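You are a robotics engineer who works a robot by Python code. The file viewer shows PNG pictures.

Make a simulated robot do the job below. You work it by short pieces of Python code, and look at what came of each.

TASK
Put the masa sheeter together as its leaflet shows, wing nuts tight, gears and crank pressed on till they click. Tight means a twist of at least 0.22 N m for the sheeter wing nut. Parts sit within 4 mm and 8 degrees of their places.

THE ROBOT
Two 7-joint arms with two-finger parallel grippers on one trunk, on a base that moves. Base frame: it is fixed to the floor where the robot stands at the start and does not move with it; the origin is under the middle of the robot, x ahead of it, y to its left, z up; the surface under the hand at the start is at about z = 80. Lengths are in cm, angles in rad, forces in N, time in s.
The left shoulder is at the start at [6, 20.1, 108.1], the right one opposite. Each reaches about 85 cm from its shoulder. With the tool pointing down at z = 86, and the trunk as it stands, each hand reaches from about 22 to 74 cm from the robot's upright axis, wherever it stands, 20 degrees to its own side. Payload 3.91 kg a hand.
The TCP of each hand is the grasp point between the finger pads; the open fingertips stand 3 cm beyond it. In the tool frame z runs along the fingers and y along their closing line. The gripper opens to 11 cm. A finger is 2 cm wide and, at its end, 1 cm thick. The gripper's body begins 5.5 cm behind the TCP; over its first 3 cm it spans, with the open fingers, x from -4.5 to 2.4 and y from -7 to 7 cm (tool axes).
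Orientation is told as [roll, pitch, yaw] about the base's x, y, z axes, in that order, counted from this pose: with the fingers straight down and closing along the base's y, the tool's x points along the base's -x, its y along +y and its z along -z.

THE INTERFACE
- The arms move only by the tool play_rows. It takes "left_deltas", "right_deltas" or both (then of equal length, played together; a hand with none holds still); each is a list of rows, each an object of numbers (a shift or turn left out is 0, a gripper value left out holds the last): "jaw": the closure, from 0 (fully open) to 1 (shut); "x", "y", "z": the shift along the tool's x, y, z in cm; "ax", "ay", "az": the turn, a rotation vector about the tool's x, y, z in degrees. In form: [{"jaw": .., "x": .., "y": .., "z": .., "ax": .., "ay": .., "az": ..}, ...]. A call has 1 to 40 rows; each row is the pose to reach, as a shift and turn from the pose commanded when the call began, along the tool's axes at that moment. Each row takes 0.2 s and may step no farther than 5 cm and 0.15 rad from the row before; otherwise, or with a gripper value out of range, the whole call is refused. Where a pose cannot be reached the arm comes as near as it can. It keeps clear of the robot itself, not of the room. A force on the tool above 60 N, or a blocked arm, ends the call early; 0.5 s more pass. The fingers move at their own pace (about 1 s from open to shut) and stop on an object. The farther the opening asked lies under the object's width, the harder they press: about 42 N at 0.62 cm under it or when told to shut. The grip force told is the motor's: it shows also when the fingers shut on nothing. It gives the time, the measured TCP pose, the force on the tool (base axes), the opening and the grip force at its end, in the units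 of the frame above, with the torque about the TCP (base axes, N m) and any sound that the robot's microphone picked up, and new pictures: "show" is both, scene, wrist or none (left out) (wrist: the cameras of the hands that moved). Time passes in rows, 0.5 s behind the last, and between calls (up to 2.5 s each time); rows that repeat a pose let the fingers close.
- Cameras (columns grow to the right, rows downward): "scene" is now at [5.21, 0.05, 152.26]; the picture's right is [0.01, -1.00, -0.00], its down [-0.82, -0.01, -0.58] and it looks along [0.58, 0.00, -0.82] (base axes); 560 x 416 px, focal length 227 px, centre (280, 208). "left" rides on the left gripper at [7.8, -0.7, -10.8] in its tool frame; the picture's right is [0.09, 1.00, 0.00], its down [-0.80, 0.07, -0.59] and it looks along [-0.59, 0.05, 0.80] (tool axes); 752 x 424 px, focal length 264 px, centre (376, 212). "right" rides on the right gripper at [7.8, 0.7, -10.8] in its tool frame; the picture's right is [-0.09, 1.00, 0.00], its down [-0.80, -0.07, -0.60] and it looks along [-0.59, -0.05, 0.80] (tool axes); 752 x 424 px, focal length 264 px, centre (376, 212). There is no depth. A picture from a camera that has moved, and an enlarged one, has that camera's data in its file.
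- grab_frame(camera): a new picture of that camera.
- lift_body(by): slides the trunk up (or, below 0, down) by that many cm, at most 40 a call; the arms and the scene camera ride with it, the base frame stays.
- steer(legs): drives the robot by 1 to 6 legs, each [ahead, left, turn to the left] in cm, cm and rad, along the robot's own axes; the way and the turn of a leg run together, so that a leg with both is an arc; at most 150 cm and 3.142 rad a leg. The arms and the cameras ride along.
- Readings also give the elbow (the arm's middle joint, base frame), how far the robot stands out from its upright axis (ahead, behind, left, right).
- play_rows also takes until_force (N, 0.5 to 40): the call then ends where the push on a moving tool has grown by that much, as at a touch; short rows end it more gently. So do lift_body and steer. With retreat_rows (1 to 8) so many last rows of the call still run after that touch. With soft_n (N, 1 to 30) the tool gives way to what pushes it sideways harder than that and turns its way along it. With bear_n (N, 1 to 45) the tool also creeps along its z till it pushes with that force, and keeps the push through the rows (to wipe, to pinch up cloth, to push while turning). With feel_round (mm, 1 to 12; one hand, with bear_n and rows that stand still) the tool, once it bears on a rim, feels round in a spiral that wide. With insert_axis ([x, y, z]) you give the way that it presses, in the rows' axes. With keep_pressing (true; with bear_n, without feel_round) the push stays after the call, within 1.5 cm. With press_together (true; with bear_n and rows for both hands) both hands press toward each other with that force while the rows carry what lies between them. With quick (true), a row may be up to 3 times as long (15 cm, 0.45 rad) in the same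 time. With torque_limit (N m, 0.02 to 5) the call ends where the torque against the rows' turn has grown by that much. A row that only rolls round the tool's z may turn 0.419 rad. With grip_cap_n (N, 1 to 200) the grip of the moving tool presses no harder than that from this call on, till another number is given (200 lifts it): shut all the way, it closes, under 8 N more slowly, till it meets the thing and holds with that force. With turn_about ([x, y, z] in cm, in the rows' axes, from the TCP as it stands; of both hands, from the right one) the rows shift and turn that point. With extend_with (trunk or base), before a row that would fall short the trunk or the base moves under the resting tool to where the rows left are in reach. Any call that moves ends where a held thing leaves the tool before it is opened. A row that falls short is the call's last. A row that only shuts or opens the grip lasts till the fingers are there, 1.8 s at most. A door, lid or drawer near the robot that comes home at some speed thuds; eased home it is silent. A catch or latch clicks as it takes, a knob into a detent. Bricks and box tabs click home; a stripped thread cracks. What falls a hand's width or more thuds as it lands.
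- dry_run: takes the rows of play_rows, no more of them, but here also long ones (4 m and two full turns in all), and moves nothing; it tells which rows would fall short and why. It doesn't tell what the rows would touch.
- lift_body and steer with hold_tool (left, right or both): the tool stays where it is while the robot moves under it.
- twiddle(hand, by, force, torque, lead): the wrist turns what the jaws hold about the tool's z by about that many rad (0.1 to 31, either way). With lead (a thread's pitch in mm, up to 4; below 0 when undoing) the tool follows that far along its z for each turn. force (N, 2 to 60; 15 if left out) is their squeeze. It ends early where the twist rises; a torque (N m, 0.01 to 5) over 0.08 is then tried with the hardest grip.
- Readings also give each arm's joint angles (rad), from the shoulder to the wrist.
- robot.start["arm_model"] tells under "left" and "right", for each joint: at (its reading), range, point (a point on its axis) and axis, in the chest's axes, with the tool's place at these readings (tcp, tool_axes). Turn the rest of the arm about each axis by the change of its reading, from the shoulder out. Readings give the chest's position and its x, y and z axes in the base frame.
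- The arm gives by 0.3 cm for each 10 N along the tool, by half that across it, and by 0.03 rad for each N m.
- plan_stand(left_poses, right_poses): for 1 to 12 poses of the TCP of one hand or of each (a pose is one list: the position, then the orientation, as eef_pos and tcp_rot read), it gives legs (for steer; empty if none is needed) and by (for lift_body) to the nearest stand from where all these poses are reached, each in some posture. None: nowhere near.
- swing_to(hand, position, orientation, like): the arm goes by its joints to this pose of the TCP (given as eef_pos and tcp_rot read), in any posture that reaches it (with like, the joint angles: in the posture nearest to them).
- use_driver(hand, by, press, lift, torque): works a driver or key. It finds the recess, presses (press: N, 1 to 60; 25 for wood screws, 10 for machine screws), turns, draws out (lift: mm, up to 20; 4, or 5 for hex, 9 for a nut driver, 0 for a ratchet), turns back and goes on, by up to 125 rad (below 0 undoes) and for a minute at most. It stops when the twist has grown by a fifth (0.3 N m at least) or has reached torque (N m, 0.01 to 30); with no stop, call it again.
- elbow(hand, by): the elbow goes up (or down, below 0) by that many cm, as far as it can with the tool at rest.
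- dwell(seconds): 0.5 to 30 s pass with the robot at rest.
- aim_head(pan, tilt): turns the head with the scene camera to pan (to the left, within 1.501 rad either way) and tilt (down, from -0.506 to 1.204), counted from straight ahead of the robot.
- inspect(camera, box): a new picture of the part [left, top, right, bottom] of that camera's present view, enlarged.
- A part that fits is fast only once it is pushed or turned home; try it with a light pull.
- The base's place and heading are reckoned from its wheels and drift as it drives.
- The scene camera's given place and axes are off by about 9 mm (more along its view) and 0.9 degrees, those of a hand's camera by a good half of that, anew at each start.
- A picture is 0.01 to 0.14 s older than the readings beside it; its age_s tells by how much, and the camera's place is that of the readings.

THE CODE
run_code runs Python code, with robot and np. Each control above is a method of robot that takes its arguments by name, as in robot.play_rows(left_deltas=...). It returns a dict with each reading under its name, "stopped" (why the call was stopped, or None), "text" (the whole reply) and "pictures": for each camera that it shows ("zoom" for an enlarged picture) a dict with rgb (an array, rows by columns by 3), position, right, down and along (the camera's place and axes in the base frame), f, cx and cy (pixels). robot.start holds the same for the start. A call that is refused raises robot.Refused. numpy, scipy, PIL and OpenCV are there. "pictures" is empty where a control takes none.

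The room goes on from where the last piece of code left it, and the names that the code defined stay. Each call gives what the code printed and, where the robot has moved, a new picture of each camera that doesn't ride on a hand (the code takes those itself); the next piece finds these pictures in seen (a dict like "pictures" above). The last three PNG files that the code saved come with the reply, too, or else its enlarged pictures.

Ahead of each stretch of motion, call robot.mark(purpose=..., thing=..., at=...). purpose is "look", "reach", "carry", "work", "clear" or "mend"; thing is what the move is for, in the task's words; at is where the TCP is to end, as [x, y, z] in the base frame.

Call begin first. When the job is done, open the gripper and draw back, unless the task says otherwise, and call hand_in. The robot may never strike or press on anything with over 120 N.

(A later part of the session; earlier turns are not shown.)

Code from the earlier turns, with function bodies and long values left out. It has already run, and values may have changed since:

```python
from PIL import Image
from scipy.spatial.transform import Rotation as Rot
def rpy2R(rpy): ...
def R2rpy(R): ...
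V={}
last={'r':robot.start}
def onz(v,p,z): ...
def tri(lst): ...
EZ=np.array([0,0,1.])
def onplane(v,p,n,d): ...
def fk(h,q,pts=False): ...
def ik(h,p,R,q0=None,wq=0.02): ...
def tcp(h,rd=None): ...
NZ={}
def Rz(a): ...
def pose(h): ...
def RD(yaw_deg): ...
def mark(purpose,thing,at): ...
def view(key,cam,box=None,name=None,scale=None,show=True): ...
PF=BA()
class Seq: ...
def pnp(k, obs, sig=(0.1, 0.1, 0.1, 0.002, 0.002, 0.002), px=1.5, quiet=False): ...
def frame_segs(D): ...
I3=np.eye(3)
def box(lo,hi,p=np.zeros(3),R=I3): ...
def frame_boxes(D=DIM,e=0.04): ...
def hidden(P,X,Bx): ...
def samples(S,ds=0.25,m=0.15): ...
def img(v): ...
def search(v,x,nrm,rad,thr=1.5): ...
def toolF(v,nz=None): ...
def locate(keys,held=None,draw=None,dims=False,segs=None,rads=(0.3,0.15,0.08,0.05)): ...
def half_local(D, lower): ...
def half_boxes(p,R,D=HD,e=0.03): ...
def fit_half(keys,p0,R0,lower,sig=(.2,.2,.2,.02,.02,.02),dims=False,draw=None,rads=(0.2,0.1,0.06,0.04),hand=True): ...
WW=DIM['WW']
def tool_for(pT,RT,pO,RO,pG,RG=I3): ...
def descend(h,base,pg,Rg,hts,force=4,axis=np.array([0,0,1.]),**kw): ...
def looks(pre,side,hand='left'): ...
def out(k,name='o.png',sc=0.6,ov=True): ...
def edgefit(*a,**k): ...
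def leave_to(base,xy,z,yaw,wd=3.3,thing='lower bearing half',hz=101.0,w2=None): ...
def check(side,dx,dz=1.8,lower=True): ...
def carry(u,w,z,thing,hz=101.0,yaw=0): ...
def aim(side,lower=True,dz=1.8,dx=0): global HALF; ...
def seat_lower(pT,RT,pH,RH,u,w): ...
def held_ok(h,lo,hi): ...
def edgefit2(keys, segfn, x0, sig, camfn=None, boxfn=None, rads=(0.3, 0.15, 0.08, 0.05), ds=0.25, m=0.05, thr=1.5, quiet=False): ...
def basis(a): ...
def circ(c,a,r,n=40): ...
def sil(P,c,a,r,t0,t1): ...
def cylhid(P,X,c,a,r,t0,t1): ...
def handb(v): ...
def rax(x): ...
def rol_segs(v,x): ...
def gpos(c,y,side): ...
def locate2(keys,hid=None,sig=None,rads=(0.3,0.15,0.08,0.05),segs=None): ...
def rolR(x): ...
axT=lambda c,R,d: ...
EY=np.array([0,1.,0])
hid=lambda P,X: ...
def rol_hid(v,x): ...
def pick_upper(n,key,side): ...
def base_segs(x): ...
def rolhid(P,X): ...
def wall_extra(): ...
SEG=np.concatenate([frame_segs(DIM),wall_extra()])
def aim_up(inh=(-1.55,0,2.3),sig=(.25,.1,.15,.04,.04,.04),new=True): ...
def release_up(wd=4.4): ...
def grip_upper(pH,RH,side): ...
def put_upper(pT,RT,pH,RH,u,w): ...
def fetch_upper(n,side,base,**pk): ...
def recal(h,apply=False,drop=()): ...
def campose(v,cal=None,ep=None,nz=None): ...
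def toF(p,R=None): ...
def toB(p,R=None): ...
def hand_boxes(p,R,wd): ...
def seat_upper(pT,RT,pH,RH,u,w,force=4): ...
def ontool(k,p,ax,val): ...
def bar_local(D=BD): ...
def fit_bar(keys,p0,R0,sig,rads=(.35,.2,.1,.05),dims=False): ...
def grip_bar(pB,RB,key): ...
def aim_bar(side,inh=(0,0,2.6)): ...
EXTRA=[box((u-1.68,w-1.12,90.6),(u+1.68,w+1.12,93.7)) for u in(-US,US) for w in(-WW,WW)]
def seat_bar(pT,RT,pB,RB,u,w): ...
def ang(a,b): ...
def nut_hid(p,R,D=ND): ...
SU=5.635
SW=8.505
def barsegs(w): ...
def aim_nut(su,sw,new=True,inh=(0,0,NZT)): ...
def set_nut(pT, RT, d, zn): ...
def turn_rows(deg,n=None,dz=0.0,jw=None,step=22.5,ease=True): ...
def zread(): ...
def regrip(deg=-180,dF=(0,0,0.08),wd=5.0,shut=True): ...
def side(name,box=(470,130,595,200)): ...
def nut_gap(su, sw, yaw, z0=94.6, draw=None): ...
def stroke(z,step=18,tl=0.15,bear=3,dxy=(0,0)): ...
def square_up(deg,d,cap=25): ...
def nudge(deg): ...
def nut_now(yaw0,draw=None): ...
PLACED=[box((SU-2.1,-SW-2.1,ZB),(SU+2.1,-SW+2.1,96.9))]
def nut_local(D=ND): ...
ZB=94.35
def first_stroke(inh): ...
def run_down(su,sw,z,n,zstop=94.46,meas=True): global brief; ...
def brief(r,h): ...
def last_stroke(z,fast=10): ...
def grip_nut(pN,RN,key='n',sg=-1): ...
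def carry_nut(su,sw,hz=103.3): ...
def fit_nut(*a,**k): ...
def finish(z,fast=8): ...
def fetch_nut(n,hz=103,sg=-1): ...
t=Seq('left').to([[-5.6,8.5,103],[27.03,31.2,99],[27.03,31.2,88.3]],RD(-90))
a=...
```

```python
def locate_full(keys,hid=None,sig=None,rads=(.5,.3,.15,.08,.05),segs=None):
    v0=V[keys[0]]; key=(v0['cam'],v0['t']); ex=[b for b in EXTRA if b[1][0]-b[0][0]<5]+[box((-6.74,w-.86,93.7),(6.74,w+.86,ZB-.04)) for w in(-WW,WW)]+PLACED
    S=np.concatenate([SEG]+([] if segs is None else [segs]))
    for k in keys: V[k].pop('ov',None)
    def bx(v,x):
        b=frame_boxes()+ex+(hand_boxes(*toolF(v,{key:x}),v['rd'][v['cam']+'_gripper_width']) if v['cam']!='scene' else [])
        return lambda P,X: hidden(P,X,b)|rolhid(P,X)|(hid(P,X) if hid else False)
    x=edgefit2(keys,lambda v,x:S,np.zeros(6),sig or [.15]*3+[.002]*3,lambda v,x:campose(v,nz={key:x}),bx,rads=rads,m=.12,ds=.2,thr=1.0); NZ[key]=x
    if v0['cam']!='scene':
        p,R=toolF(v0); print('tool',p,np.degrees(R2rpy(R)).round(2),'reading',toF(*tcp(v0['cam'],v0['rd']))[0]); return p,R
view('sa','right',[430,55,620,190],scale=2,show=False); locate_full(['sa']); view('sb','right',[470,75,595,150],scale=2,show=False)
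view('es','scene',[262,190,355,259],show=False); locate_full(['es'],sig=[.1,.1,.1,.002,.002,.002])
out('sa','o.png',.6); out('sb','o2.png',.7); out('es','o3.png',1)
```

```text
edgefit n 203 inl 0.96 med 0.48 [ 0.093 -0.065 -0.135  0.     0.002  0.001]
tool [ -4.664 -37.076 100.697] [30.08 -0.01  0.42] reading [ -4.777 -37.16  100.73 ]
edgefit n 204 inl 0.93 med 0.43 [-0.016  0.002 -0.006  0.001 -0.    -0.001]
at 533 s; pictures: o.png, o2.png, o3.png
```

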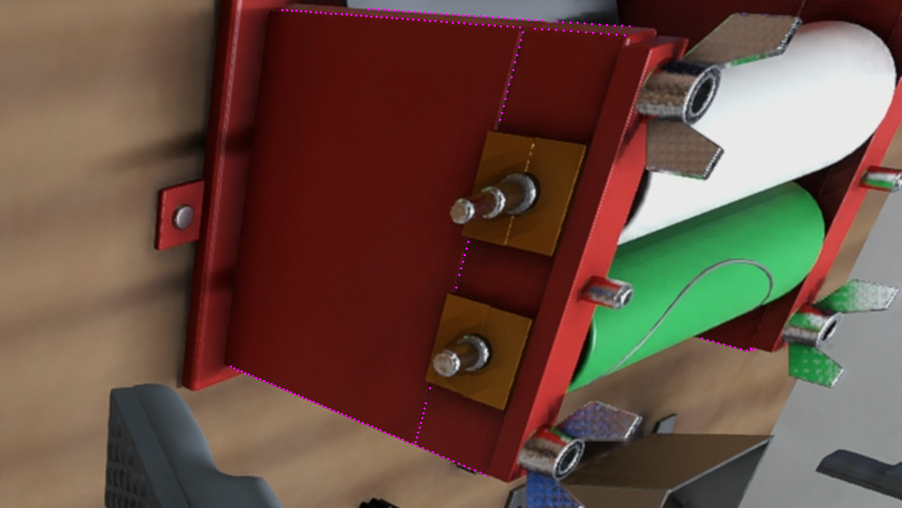

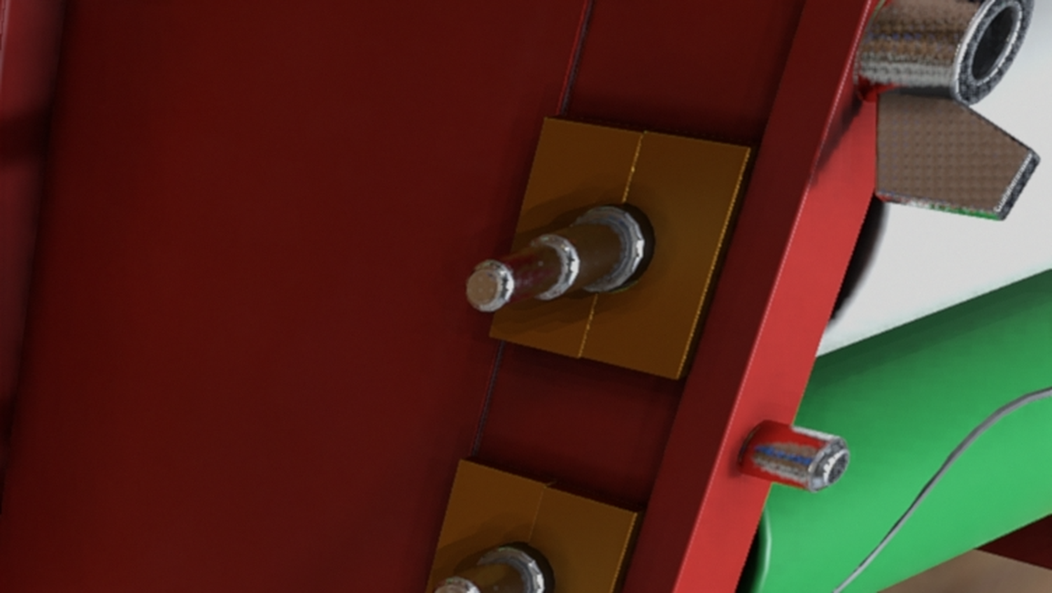

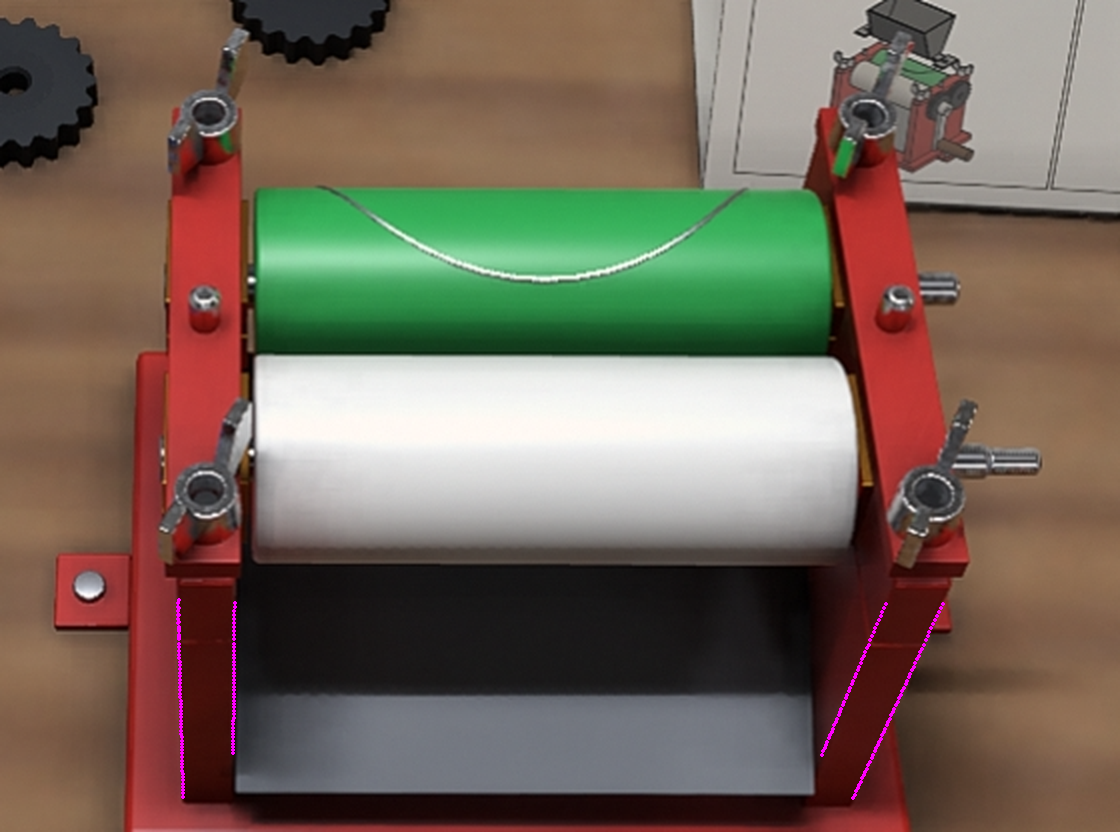

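```python
print('white tip',tri([('sb',(485/.7,287/.7)),('es',(1039,461))]),onplane('sb',(485/.7,287/.7),EY,-12.55))
print('green tip',tri([('sa',(443/.6,364/.6)),('es',(957,289))]),onplane('sa',(443/.6,364/.6),EY,-11.2))
fl=[onplane('sb',(a/.7,b/.7),EY,-9.55) for a,b in [(545,117),(750,147),(679,379),(489,335)]]; print('flange',np.array(fl),np.mean(fl,0))
print('pins',tri([('sb',(831/.7,465/.7)),('es',(899,299))]),tri([('sa',(897/.6,180/.6)),('es',(204,298))]))
G2=np.array([22.7,5.17,80.95]); G1=np.array([18.25,15.05,80.95]); print(PF['g1'],PF['g2'])
b=Seq('right').to([[-2,-22,106],[10,0,106],[G2[0],G2[1],98],[G2[0],G2[1],87]],RD(0),blend=[8,8,6],rwin=(0.05,0.6),width=6.8); b.dry()
Seq('right').to([[G2[0],G2[1],98],[G2[0],G2[1],83.1]],RD(0)).dry()
```

```text
white tip [ -2.601 -12.385  92.083] [ -2.643 -12.55   92.193]
green tip [  2.615 -11.142  92.063] [  2.594 -11.2    92.103]
flange [[-4.16  -9.55  90.591]
 [-4.185 -9.55  93.613]
 [-1.    -9.55  93.633]
 [-0.973 -9.55  90.589]] [-2.58  -9.55  92.107]
pins [-0.015 -8.545 95.549] [-0.042  8.574 95.431]
[18.206 15.068 81.014] [22.655  5.183 80.897]
25 every row is in reach
24 every row is in reach
at 533 s; pictures: scene
```

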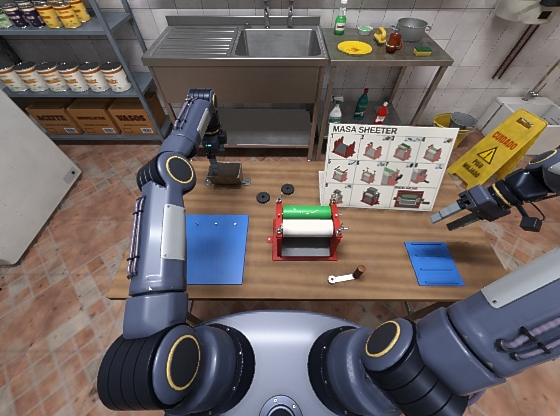

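```python
mark('reach','gear',[G2[0],G2[1],83.1]); b.run()
view('g','right',[270,80,480,220],scale=2,show=False); out('g','o.png',.8); print(toF(last['r']['right_elbow']),toolF(V['g'])[0])
```

```text
t=539.2 right F=[22.65  5.26 87.23] rpy=[-0.2  0.2 -0.1] w=6.85 g=0.0 f=[ 0.2 -0.4 -0.8] m=[0.02 0.04 0.01] stop=None []
[ -4.964  -6.875 116.33 ] [22.54   5.156 87.115]
at 539 s; pictures: scene, o.png
```

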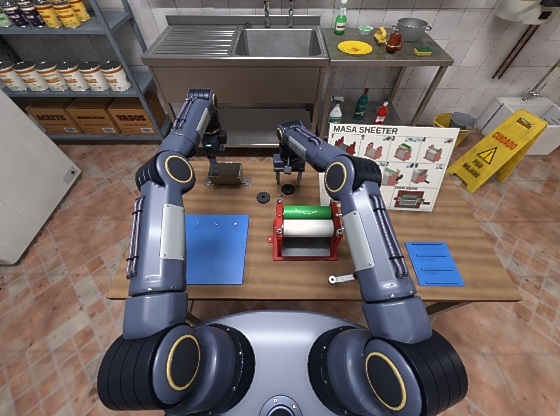

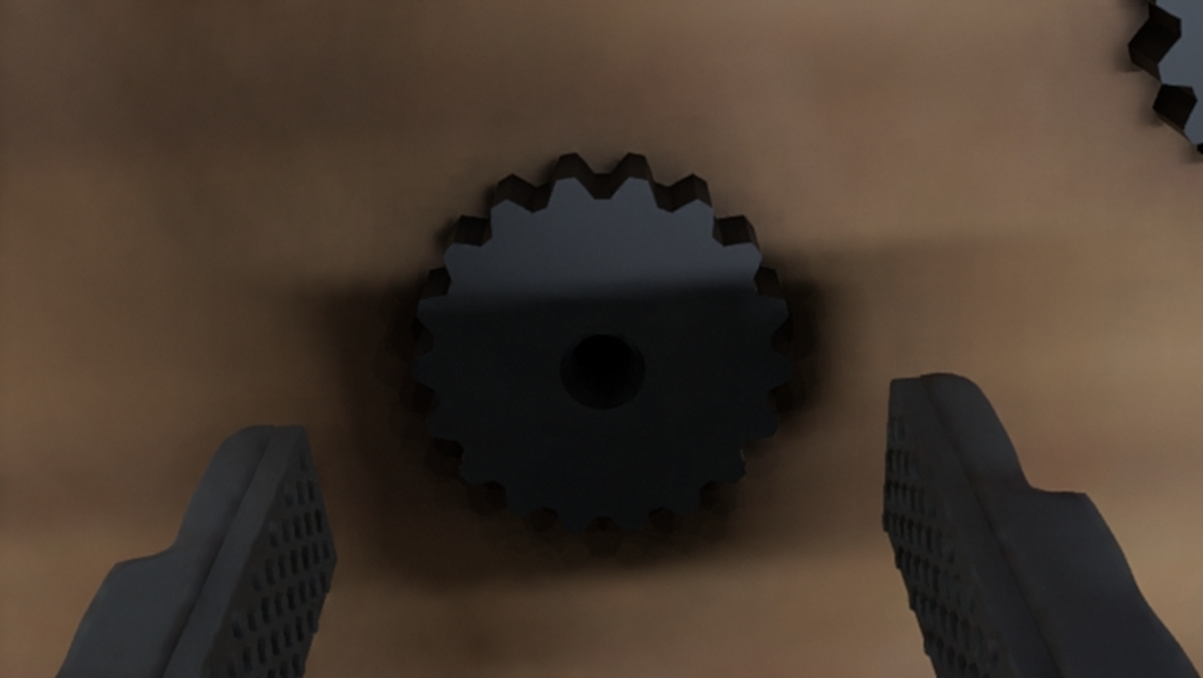

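```python
GD=dict(rt=2.72,rr=2.42,at=0.04,ar=0.125,rc=0.6,T=0.95)
def gear_local(D=GD,bottom=True):
    rt,rr,at,ar,rc,T=[D[k] for k in('rt','rr','at','ar','rc','T')]; P=[]
    for i in range(18):
        a=i*np.pi/9
        for r,b in((rr,a-ar),(rt,a-at),(rt,a+at),(rr,a+ar)): P.append((r*np.cos(b),r*np.sin(b),0))
    P=np.array(P); S=np.stack([P,np.roll(P,-1,0)],1)
    return np.concatenate([S,circ(np.zeros(3),EZ,rc,24)]+([S-np.array([0,0,T])] if bottom else []))
def fit_gear(keys,p0,R0,sig,rads=(.2,.12,.07,.04),dims=False,extra=None,thr=0.6):
    dn=list(GD) if dims else []
    pr=lambda x:(p0+R0@x[:3],R0@Rot.from_rotvec(x[3:6]).as_matrix()); dd=lambda x:{**GD,**dict(zip(dn,x[6:]))}
    def sf(v,x): p,R=pr(x); return gear_local(dd(x))@R.T+p
    def bx(v,x):
        p,R=pr(x); D=dd(x); hb=handb(v)
        return lambda P,X: hidden(P,X,hb)|cylhid(P,X,p,R[:,2],D['rr']+.1,-D['T']+.03,-.03)&(((X-p)@R[:,2])<-.5)|(extra(P,X) if extra else False)
    x=edgefit2(keys,sf,np.r_[np.zeros(6),[GD[n] for n in dn]],np.r_[sig,[{'at':.01,'ar':.01}.get(n,.08) for n in dn]],None,bx,rads=rads,ds=.1,m=.05,thr=thr); GD.update(dict(zip(dn,x[6:])))
    return pr(x)
def bright(k,name,sc=.7,g=0.55,crop=None):
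    im=V[k].get('ov',V[k]['im']); a=(255*(np.asarray(im)/255.)**g).astype(np.uint8); im=Image.fromarray(a)
    if crop: im=im.crop(crop)
    im.resize((int(im.width*sc),int(im.height*sc)),Image.LANCZOS).save(name)
c=onz('g',(603/.8,371/.8),80.92); t=onz('g',(637/.8,178/.8),80.92); ph=np.arctan2(*(t-c)[[1,0]]); print(c,np.linalg.norm(t-c),np.degrees(ph)%20)
pG,RG=fit_gear(['g'],c,Rz(ph),[.15,.15,.03,.002,.002,.03],dims=True); print(pG,np.degrees(np.arctan2(RG[1,0],RG[0,0]))%20,GD); bright('g','o.png')
```

```text
[22.601  5.148 80.92 ] 2.762965563671563 5.720796038282202
edgefit n 253 inl 1.0 med 0.25 [ 0.006  0.006  0.001  0.     0.    -0.009  2.753  2.447  0.047  0.133  0.62   1.119]
[22.594  5.143 80.921] 5.187836325467941 {'rt': np.float64(2.752635999417719), 'rr': np.float64(2.446838241784453), 'at': np.float64(0.047095183113205756), 'ar': np.float64(0.13344276352287385), 'rc': np.float64(0.619883977906952), 'T': np.float64(1.1193840914515765)}
at 539 s; pictures: o.png
```

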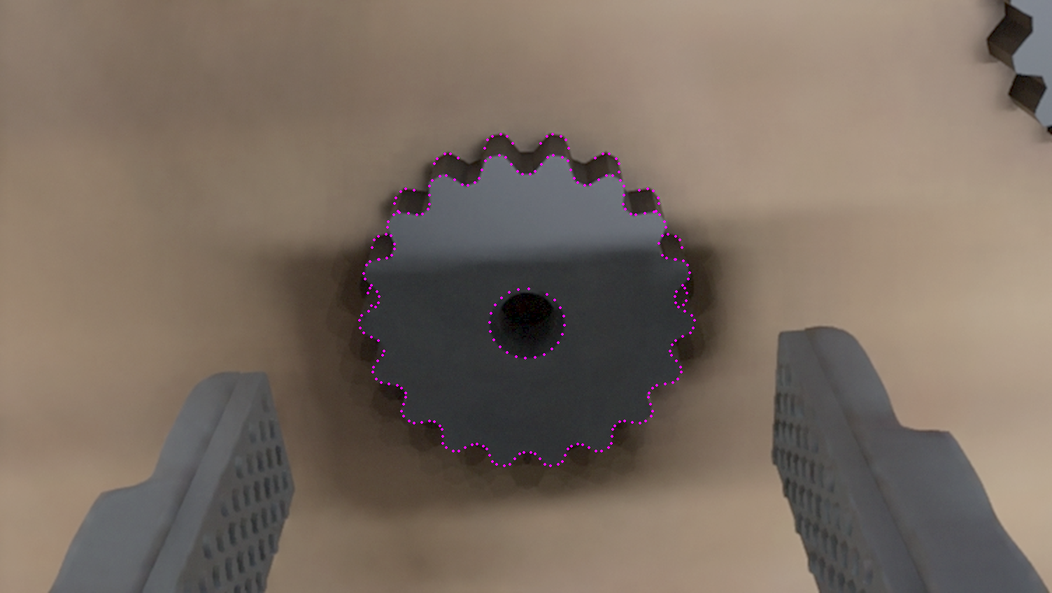

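```python
import inspect as _i
import os
print([f for f in os.listdir('.') if f.endswith('png')][:80])
view('s_a','scene',[0,0,560,416],scale=2,show=False); out('s_a','o1.png',1)
view('r_a','right',[0,0,752,424],scale=2,show=False); out('r_a','o2.png',1)
```

```text
['o3.png', 'lt1.png', 'a1.png', 's_fr.png', 'r_ro.png', 'l_ho.png', 'a5.png', 'b4.png', 'lf3.png', 'r.png', 'a3.png', 'a2.png', 's_mat.png', 'l2.png', 'a9.png', 'a.png', 'l_b1.png', 'r_fr.png', 'c.png', 'a7.png', 'lt2.png', 'd2.png', 'a6.png', 'l_fr.png', 's_low.png', 's2.png', 'a10.png', 'rt.png', 'l.png', 'z.png', 'cc.png', 'lf1.png', 'b2.png', 's_ro.png', 'lf2.png', 'a4.png', 'b6.png', 'a8.png', 'ro4.png', 'l_mat.png', 'o2.png', 'r2.png', 'b3.png', 'r_b1.png', 'o.png', 'b1.png', 'b5.png', 'l_cr.png', 'ro1.png', 'r_mat.png', 'b.png']
at 539 s; pictures: o1.png, o2.png
```

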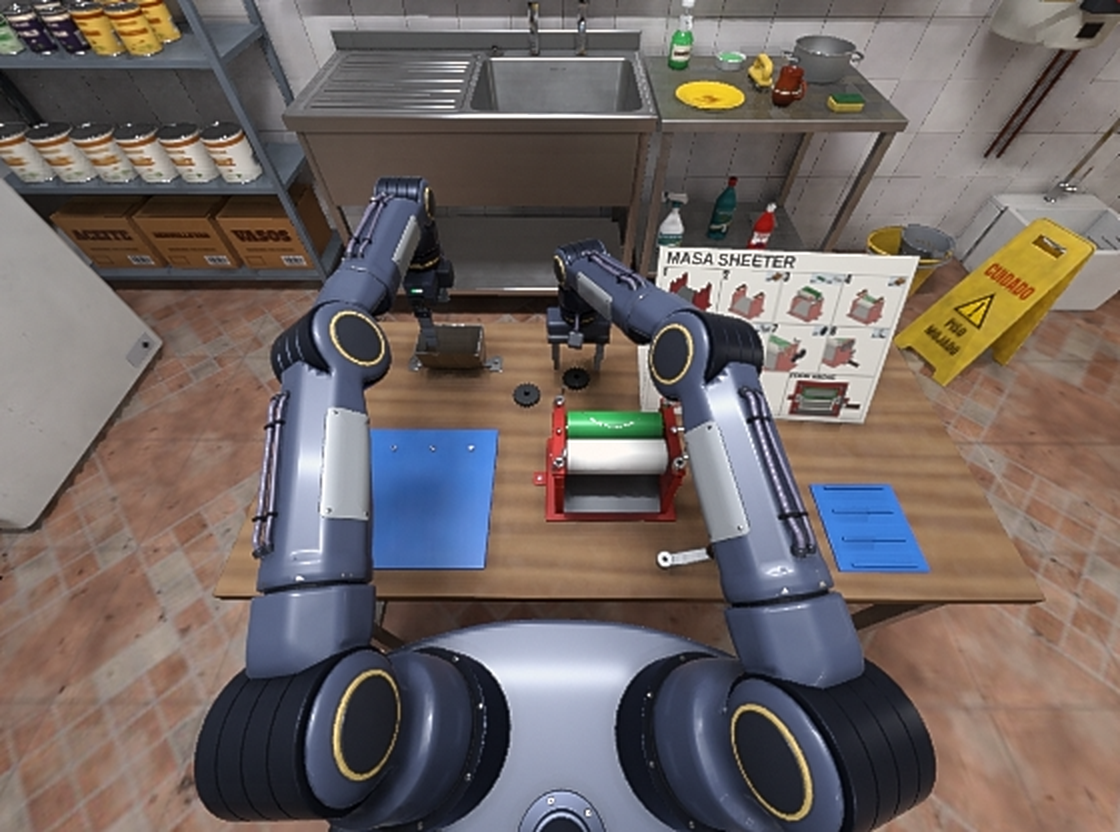

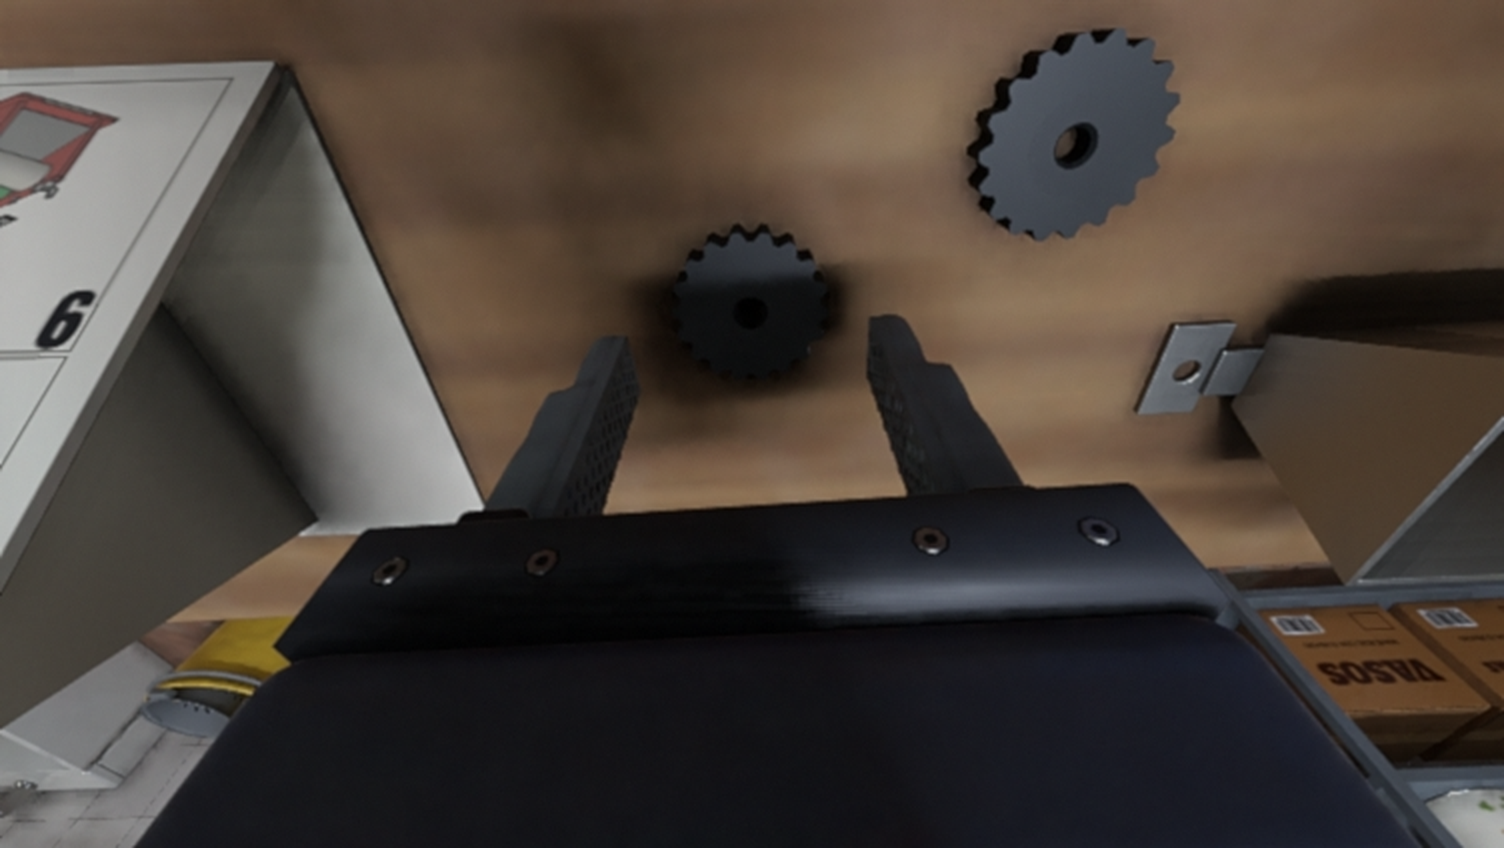

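```python
import os
print(os.getcwd())
for i,n in enumerate(['lf1.png','lf2.png','lf3.png']):
    im=Image.open(n); print(im.size); im.save(f'o{i+1}.png')
```

```text
/workdir/runs/start0
(1344, 998)
(1344, 998)
(1344, 998)
at 539 s; pictures: o1.png, o2.png, o3.png
```

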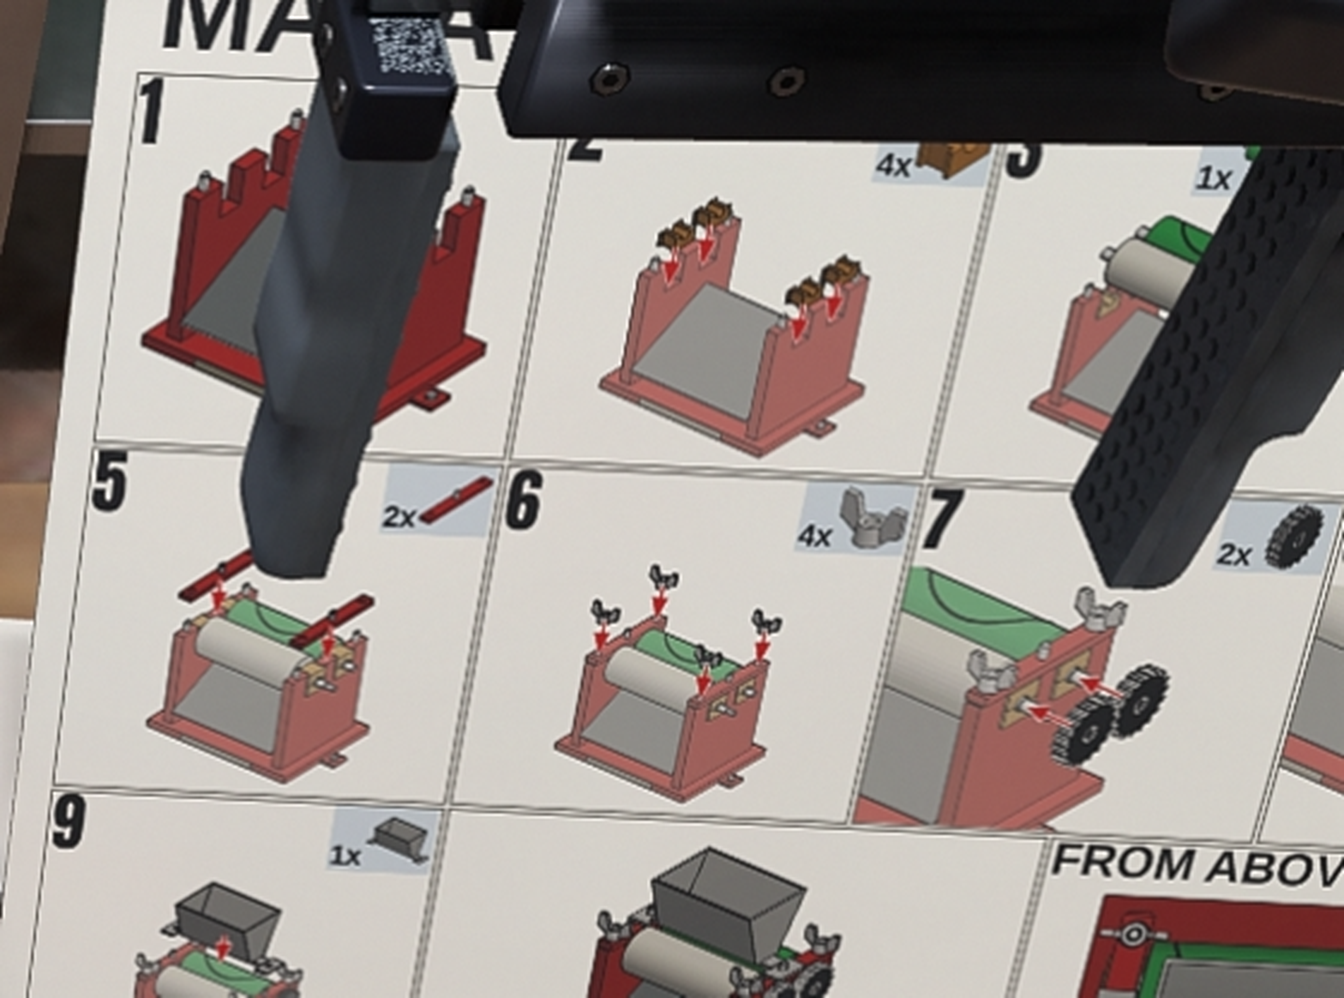

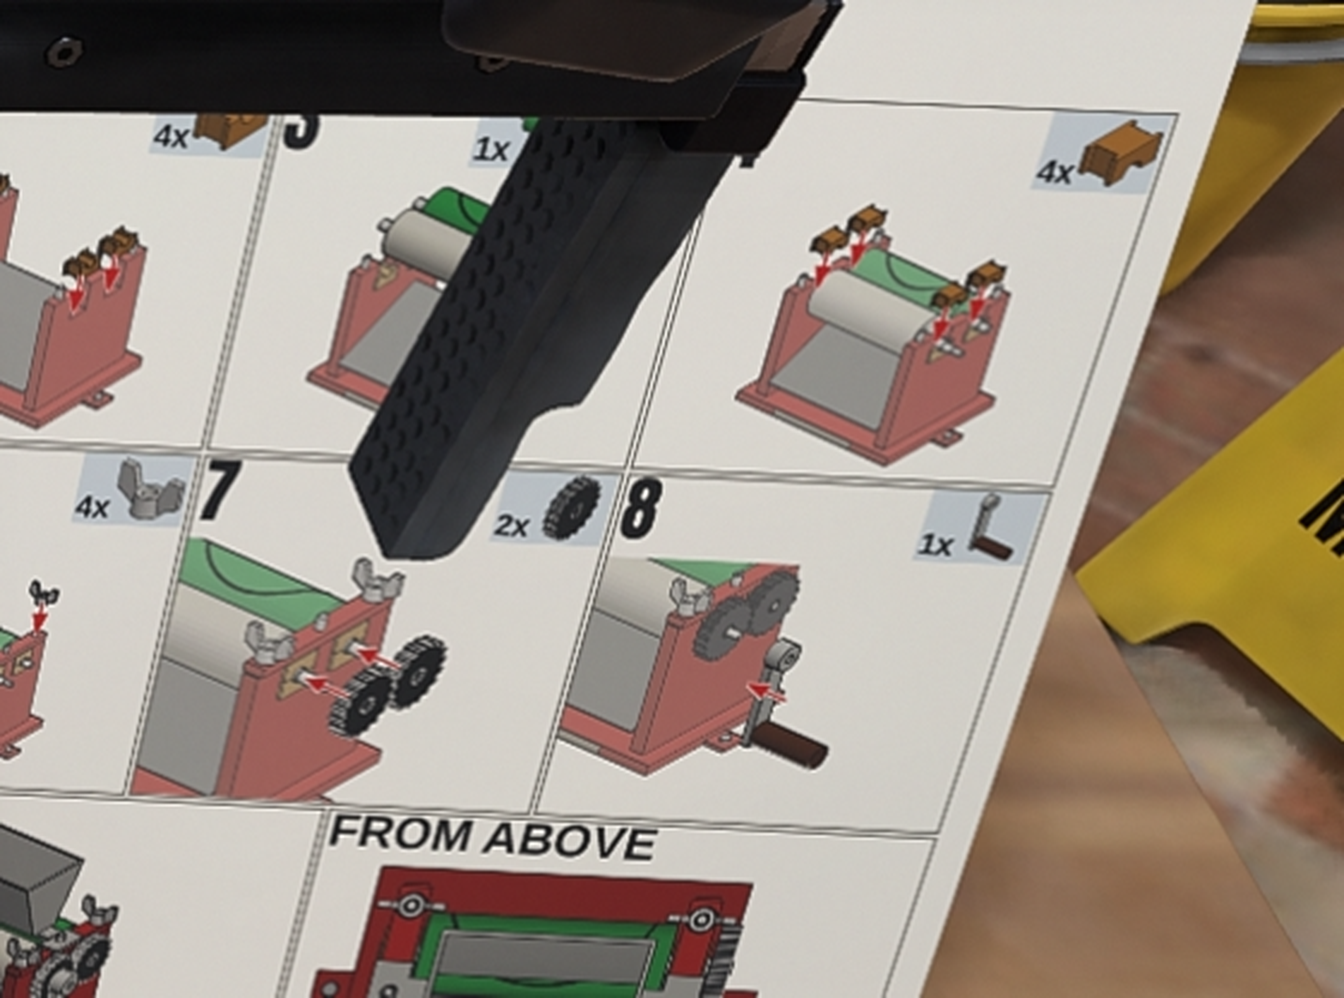

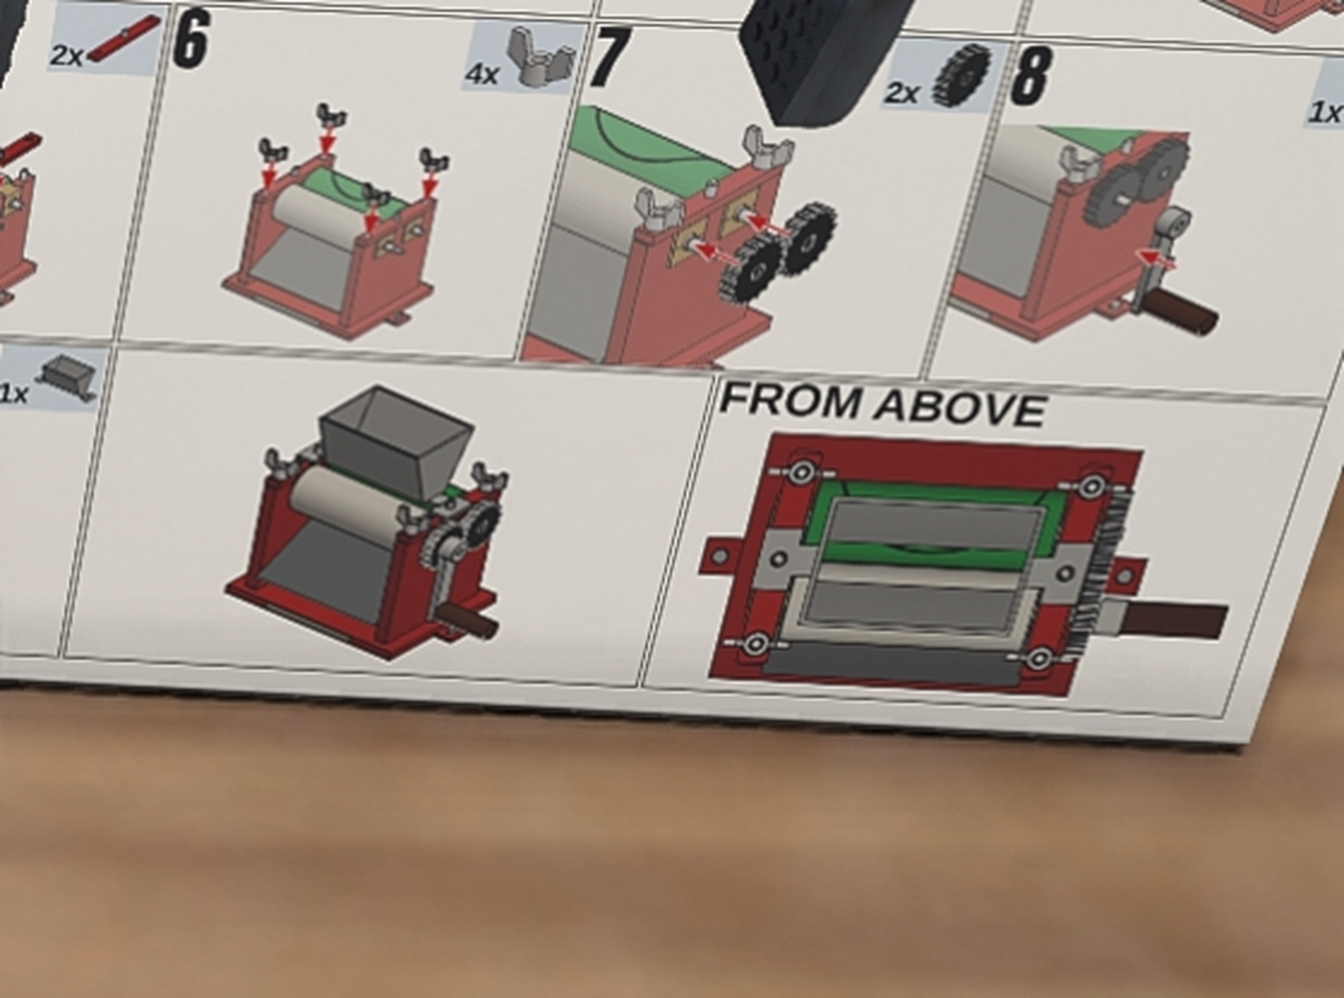

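```python
pT,RT=toolF(V['g']); print(pT,np.degrees(R2rpy(RT)), V['g']['t'], last['r']['t'])
pT=pT+np.array([0,0,0.05])
tg=np.array([pG[0],pG[1],83.14])
mark('reach','gear',tg)
s=Seq('right',(pT,RT)).to([tg],RD(5.2),width=6.5,n=6).wait(1)
r=s.run()
print(r['text'][:600])
```

```text
[22.54   5.156 87.115] [-0.172  0.276 -0.047] 539.2 539.2
t=540.8 right F=[22.6   5.19 82.97] rpy=[0.1 0.  5.1] w=6.53 g=0.1 f=[-0.6  0.5 -0.2] m=[-0.01  0.01  0.01] stop=None []
t: 540.8
left_eef_pos: [77.35, 25.13, 94.85]
left_tcp_rot: [0.004, 0.004, -1.297]
left_force: [-0.8, 0.5, -0.5]
left_moment: [-0.01, -0.01, 0.01]
left_gripper_width: 10.99
left_grasp_force: 0.0
left_joint angles: [0.059, 1.302, 0.286, 0.3, -0.63, 1.552, -1.536]
left_elbow: [46.83, 17.39, 115.99]
right_eef_pos: [80.27, -1.38, 83.1]
right_tcp_rot: [0.002, 0.0, 0.366]
right_force: [-0.7, 0.3, -0.2]
right_moment: [-0.01, 0.01, 0.01]
right_gripper_width: 6.53
right_grasp_force: 0.1
right_joint angles: [-0.229, 1.468, 0.091, 0.559, -0.456, 1.234, 0.321]
right_elbow: [57.21, -20.22, 114.19]
right joi
at 541 s; pictures: scene
```

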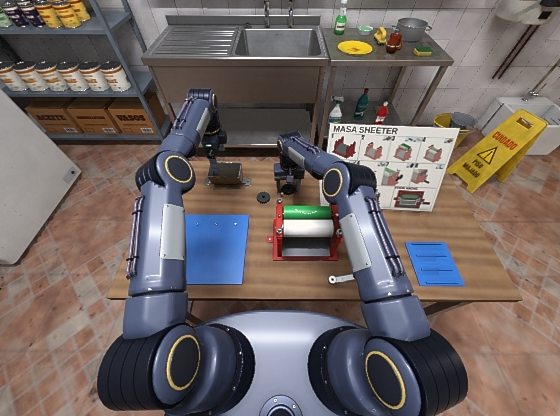

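```python
r=Seq('right').grip(4.6).wait(1).run(grip_cap_n=40)
view('g1','right',[256,70,496,270],scale=1.5,show=False); bright('g1','o1.png',0.8,0.5)
print(V['g1']['im'].size)
```

```text
t=542.0 right F=[22.64  5.17 83.02] rpy=[ 0.  -0.6  5.6] w=4.96 g=24.1 f=[ 0.6 -0.6 -0.1] m=[ 0.01  0.01 -0.01] stop=None []
(1128, 636)
at 542 s; pictures: scene, o1.png
```

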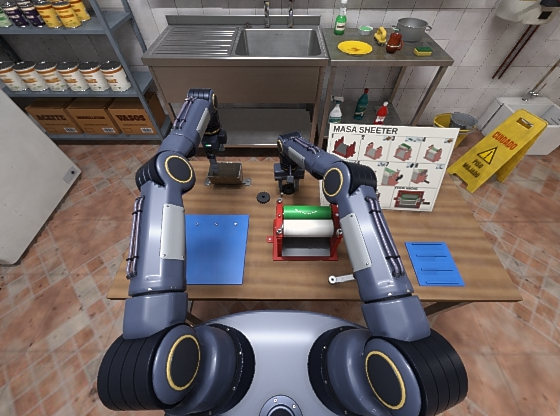

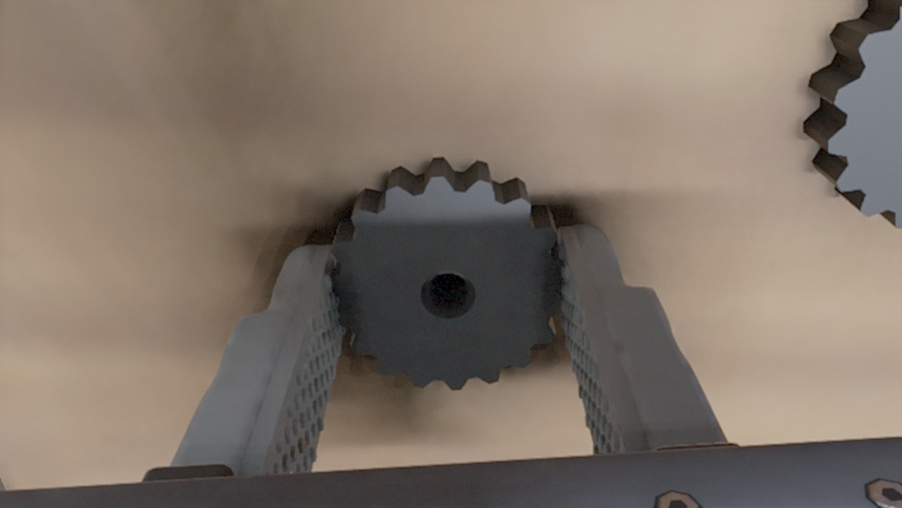

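```python
RI=rpy2R([np.pi/2,0,0]); print(RI.round(2))
def hand_pts(p,R,wd,extra=None):
    P=[]
    for lo,hi,_,_ in hand_boxes(np.zeros(3),I3,wd)+[box((5.5,-2.5,-14),(10,2.5,-9)),box((-4.5,-4.5,-24),(4.5,4.5,-9))]+(extra or []):
        g=np.stack(np.meshgrid(*[np.linspace(a,b,max(2,int((b-a)/1.0)+1)) for a,b in zip(lo,hi)]),-1).reshape(-1,3); P.append(g)
    return np.concatenate(P)@R.T+p
def dbox(X,lo,hi): return np.linalg.norm(np.maximum(0,np.maximum(np.array(lo)-X,X-np.array(hi))),axis=1).min()
La,Lb,Lc=np.array([15.4,-7.4,80]),np.array([12.2,-51,80]),np.array([29.6,-8,106.5])
LP=np.array([La+a*(Lb-La)+b*(Lc-La) for a in np.linspace(0,1,30) for b in np.linspace(0,1,22)])
from scipy.spatial import cKDTree
LT=cKDTree(LP)
OBST={'sheeter':((-8,-10,80),(8,10,97)),'shafts':((-5.4,-12.5,89.3),(5.4,-9,94.9)),'crank':((-16,-17,80),(-12,-6.5,87.4))}
def clear(s,wd,extra=None,obst=None,every=1):
    for i,(p,R) in enumerate(s.seq):
        if i%every and i<len(s.seq)-1: continue
        X=hand_pts(p,R,wd,extra); print(i,p.round(1),np.degrees(R2rpy(R)).round(0),'leaf %.1f table %.1f'%(LT.query(X)[0].min(),X[:,2].min()-80),{k:round(float(dbox(X,*b)),1) for k,b in (obst or OBST).items()})
gb_=[box((-2.8,-2.8,2),(2.8,2.8,3.2))]
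p,R=pose('right')
s=Seq('right').to([(p[0],p[1],92),(17,1,103),(4,-13,104),(2.61,-20,97),(2.61,-17.5,92.08)],RI,blend=[5,8,8,3],rwin=(0.25,0.95))
clear(s,5,gb_); s.dry()
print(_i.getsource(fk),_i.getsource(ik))
```

```text
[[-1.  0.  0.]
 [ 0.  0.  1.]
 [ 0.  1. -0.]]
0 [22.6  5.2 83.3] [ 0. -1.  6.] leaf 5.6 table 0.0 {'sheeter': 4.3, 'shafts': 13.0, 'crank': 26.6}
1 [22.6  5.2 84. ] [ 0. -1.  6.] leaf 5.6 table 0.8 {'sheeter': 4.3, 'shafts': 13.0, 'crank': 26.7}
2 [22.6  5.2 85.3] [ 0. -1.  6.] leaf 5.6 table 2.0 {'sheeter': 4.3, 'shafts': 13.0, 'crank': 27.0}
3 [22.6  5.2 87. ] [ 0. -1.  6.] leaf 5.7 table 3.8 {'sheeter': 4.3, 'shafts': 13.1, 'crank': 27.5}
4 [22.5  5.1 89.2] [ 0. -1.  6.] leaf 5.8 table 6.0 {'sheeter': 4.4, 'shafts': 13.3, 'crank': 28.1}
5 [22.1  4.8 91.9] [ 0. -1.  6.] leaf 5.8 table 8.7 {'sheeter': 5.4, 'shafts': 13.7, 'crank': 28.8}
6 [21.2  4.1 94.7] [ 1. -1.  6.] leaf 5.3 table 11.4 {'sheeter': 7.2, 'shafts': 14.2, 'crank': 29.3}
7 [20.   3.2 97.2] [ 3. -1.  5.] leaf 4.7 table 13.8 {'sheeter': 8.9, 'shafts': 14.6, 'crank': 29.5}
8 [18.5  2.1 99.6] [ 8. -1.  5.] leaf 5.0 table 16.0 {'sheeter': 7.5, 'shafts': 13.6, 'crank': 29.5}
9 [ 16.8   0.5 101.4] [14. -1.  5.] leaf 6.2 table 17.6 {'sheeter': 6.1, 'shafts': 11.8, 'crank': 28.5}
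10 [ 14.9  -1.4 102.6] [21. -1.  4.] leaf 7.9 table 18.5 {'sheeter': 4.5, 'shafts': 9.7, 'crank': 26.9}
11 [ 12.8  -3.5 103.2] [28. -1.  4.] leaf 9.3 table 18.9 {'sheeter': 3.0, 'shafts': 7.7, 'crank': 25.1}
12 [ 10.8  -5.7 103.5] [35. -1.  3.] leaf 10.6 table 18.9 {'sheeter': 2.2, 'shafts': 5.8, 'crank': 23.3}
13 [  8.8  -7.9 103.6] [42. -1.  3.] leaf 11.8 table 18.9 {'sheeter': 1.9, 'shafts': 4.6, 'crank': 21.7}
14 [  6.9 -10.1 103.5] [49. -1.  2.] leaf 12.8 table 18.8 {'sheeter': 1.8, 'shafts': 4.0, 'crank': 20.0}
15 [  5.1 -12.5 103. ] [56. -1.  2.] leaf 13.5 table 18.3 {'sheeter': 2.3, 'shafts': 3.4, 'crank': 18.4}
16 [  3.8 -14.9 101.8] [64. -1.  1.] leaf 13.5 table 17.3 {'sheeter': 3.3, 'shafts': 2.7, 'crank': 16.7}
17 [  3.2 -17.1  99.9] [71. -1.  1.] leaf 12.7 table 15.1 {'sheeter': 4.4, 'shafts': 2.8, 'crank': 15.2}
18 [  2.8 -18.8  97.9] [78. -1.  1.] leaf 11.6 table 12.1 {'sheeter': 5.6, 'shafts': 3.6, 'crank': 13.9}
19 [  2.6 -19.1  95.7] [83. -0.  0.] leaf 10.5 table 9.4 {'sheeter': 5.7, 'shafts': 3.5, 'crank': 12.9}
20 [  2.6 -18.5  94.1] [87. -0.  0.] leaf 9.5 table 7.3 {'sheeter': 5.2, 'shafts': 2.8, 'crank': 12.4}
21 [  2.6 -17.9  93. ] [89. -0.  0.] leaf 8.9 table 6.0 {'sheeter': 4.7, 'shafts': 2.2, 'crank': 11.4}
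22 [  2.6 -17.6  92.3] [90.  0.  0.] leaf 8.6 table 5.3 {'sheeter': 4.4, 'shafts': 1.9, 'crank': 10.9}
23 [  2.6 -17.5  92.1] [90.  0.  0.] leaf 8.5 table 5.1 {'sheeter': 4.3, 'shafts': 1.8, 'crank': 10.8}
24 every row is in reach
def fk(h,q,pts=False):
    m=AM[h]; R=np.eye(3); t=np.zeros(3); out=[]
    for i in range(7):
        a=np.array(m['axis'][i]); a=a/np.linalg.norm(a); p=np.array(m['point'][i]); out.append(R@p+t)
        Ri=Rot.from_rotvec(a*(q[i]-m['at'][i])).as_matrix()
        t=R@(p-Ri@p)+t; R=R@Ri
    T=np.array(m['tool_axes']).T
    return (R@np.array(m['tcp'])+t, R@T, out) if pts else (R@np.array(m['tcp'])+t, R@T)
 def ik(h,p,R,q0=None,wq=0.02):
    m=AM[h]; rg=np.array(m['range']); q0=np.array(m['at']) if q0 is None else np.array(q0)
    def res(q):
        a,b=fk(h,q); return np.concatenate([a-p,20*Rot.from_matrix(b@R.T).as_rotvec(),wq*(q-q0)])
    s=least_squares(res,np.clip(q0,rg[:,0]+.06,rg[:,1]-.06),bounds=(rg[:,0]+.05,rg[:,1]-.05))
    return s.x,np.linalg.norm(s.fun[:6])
at 542 s; pictures: scene
```

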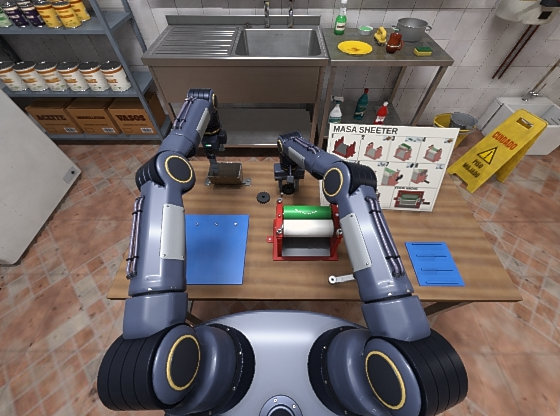

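```python
r=Seq('right').grip(3.8).run(grip_cap_n=40)
held_ok('right',4.7,5.2)
p,R=pose('right')
tg=np.array([2.61,-15.8,92.08])
mark('carry','gear',tg)
s=Seq('right').to([(p[0],p[1],93),(17.5,1.5,105),(4,-13,106),(2.61,-20,97),tg],RI,blend=[5,8,8,3],rwin=(0.25,0.92)).wait(1)
clear(s,5,gb_,every=3)
r=s.run()
view('g2','right',[0,0,752,424],scale=2,show=False); bright('g2','o1.png',1,0.7)
```

```text
t=542.6 right F=[22.58  5.24 83.02] rpy=[ 0.  -0.5  5.6] w=4.93 g=40.7 f=[-0.5  0.7  0.1] m=[0.   0.01 0.  ] stop=None []
0 [22.6  5.2 83.3] [ 0. -0.  6.] leaf 5.6 table 0.0 {'sheeter': 4.3, 'shafts': 13.1, 'crank': 26.6}
3 [22.6  5.2 87. ] [ 0. -0.  6.] leaf 5.8 table 3.7 {'sheeter': 4.3, 'shafts': 13.1, 'crank': 27.5}
6 [21.6  4.5 94.8] [ 0. -0.  6.] leaf 5.7 table 11.6 {'sheeter': 7.5, 'shafts': 14.8, 'crank': 29.9}
9 [ 17.9   1.5 102.6] [12. -1.  5.] leaf 6.2 table 18.8 {'sheeter': 7.4, 'shafts': 13.5, 'crank': 30.1}
12 [ 11.8  -4.6 105.4] [33. -1.  3.] leaf 10.8 table 20.9 {'sheeter': 4.3, 'shafts': 8.1, 'crank': 25.2}
15 [  5.8 -11.5 105.1] [55. -1.  2.] leaf 14.1 table 20.4 {'sheeter': 3.6, 'shafts': 5.5, 'crank': 20.2}
18 [  3.  -18.   99.6] [76. -1.  1.] leaf 12.4 table 14.0 {'sheeter': 5.2, 'shafts': 3.3, 'crank': 15.0}
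21 [  2.6 -17.2  93.8] [89. -0.  0.] leaf 9.3 table 6.8 {'sheeter': 4.0, 'shafts': 1.5, 'crank': 11.1}
24 [  2.6 -15.8  92.1] [90.  0.  0.] leaf 8.6 table 5.1 {'sheeter': 2.6, 'shafts': 0.1, 'crank': 9.3}
25 [  2.6 -15.8  92.1] [90.  0.  0.] leaf 8.6 table 5.1 {'sheeter': 2.6, 'shafts': 0.1, 'crank': 9.3}
t=548.2 right F=[  2.56 -15.95  92.21] rpy=[89.8  0.5 -0.1] w=4.93 g=41.1 f=[0.1 0.7 0.8] m=[-0.04  0.01 -0.02] stop=None []
at 548 s; pictures: scene, o1.png
```

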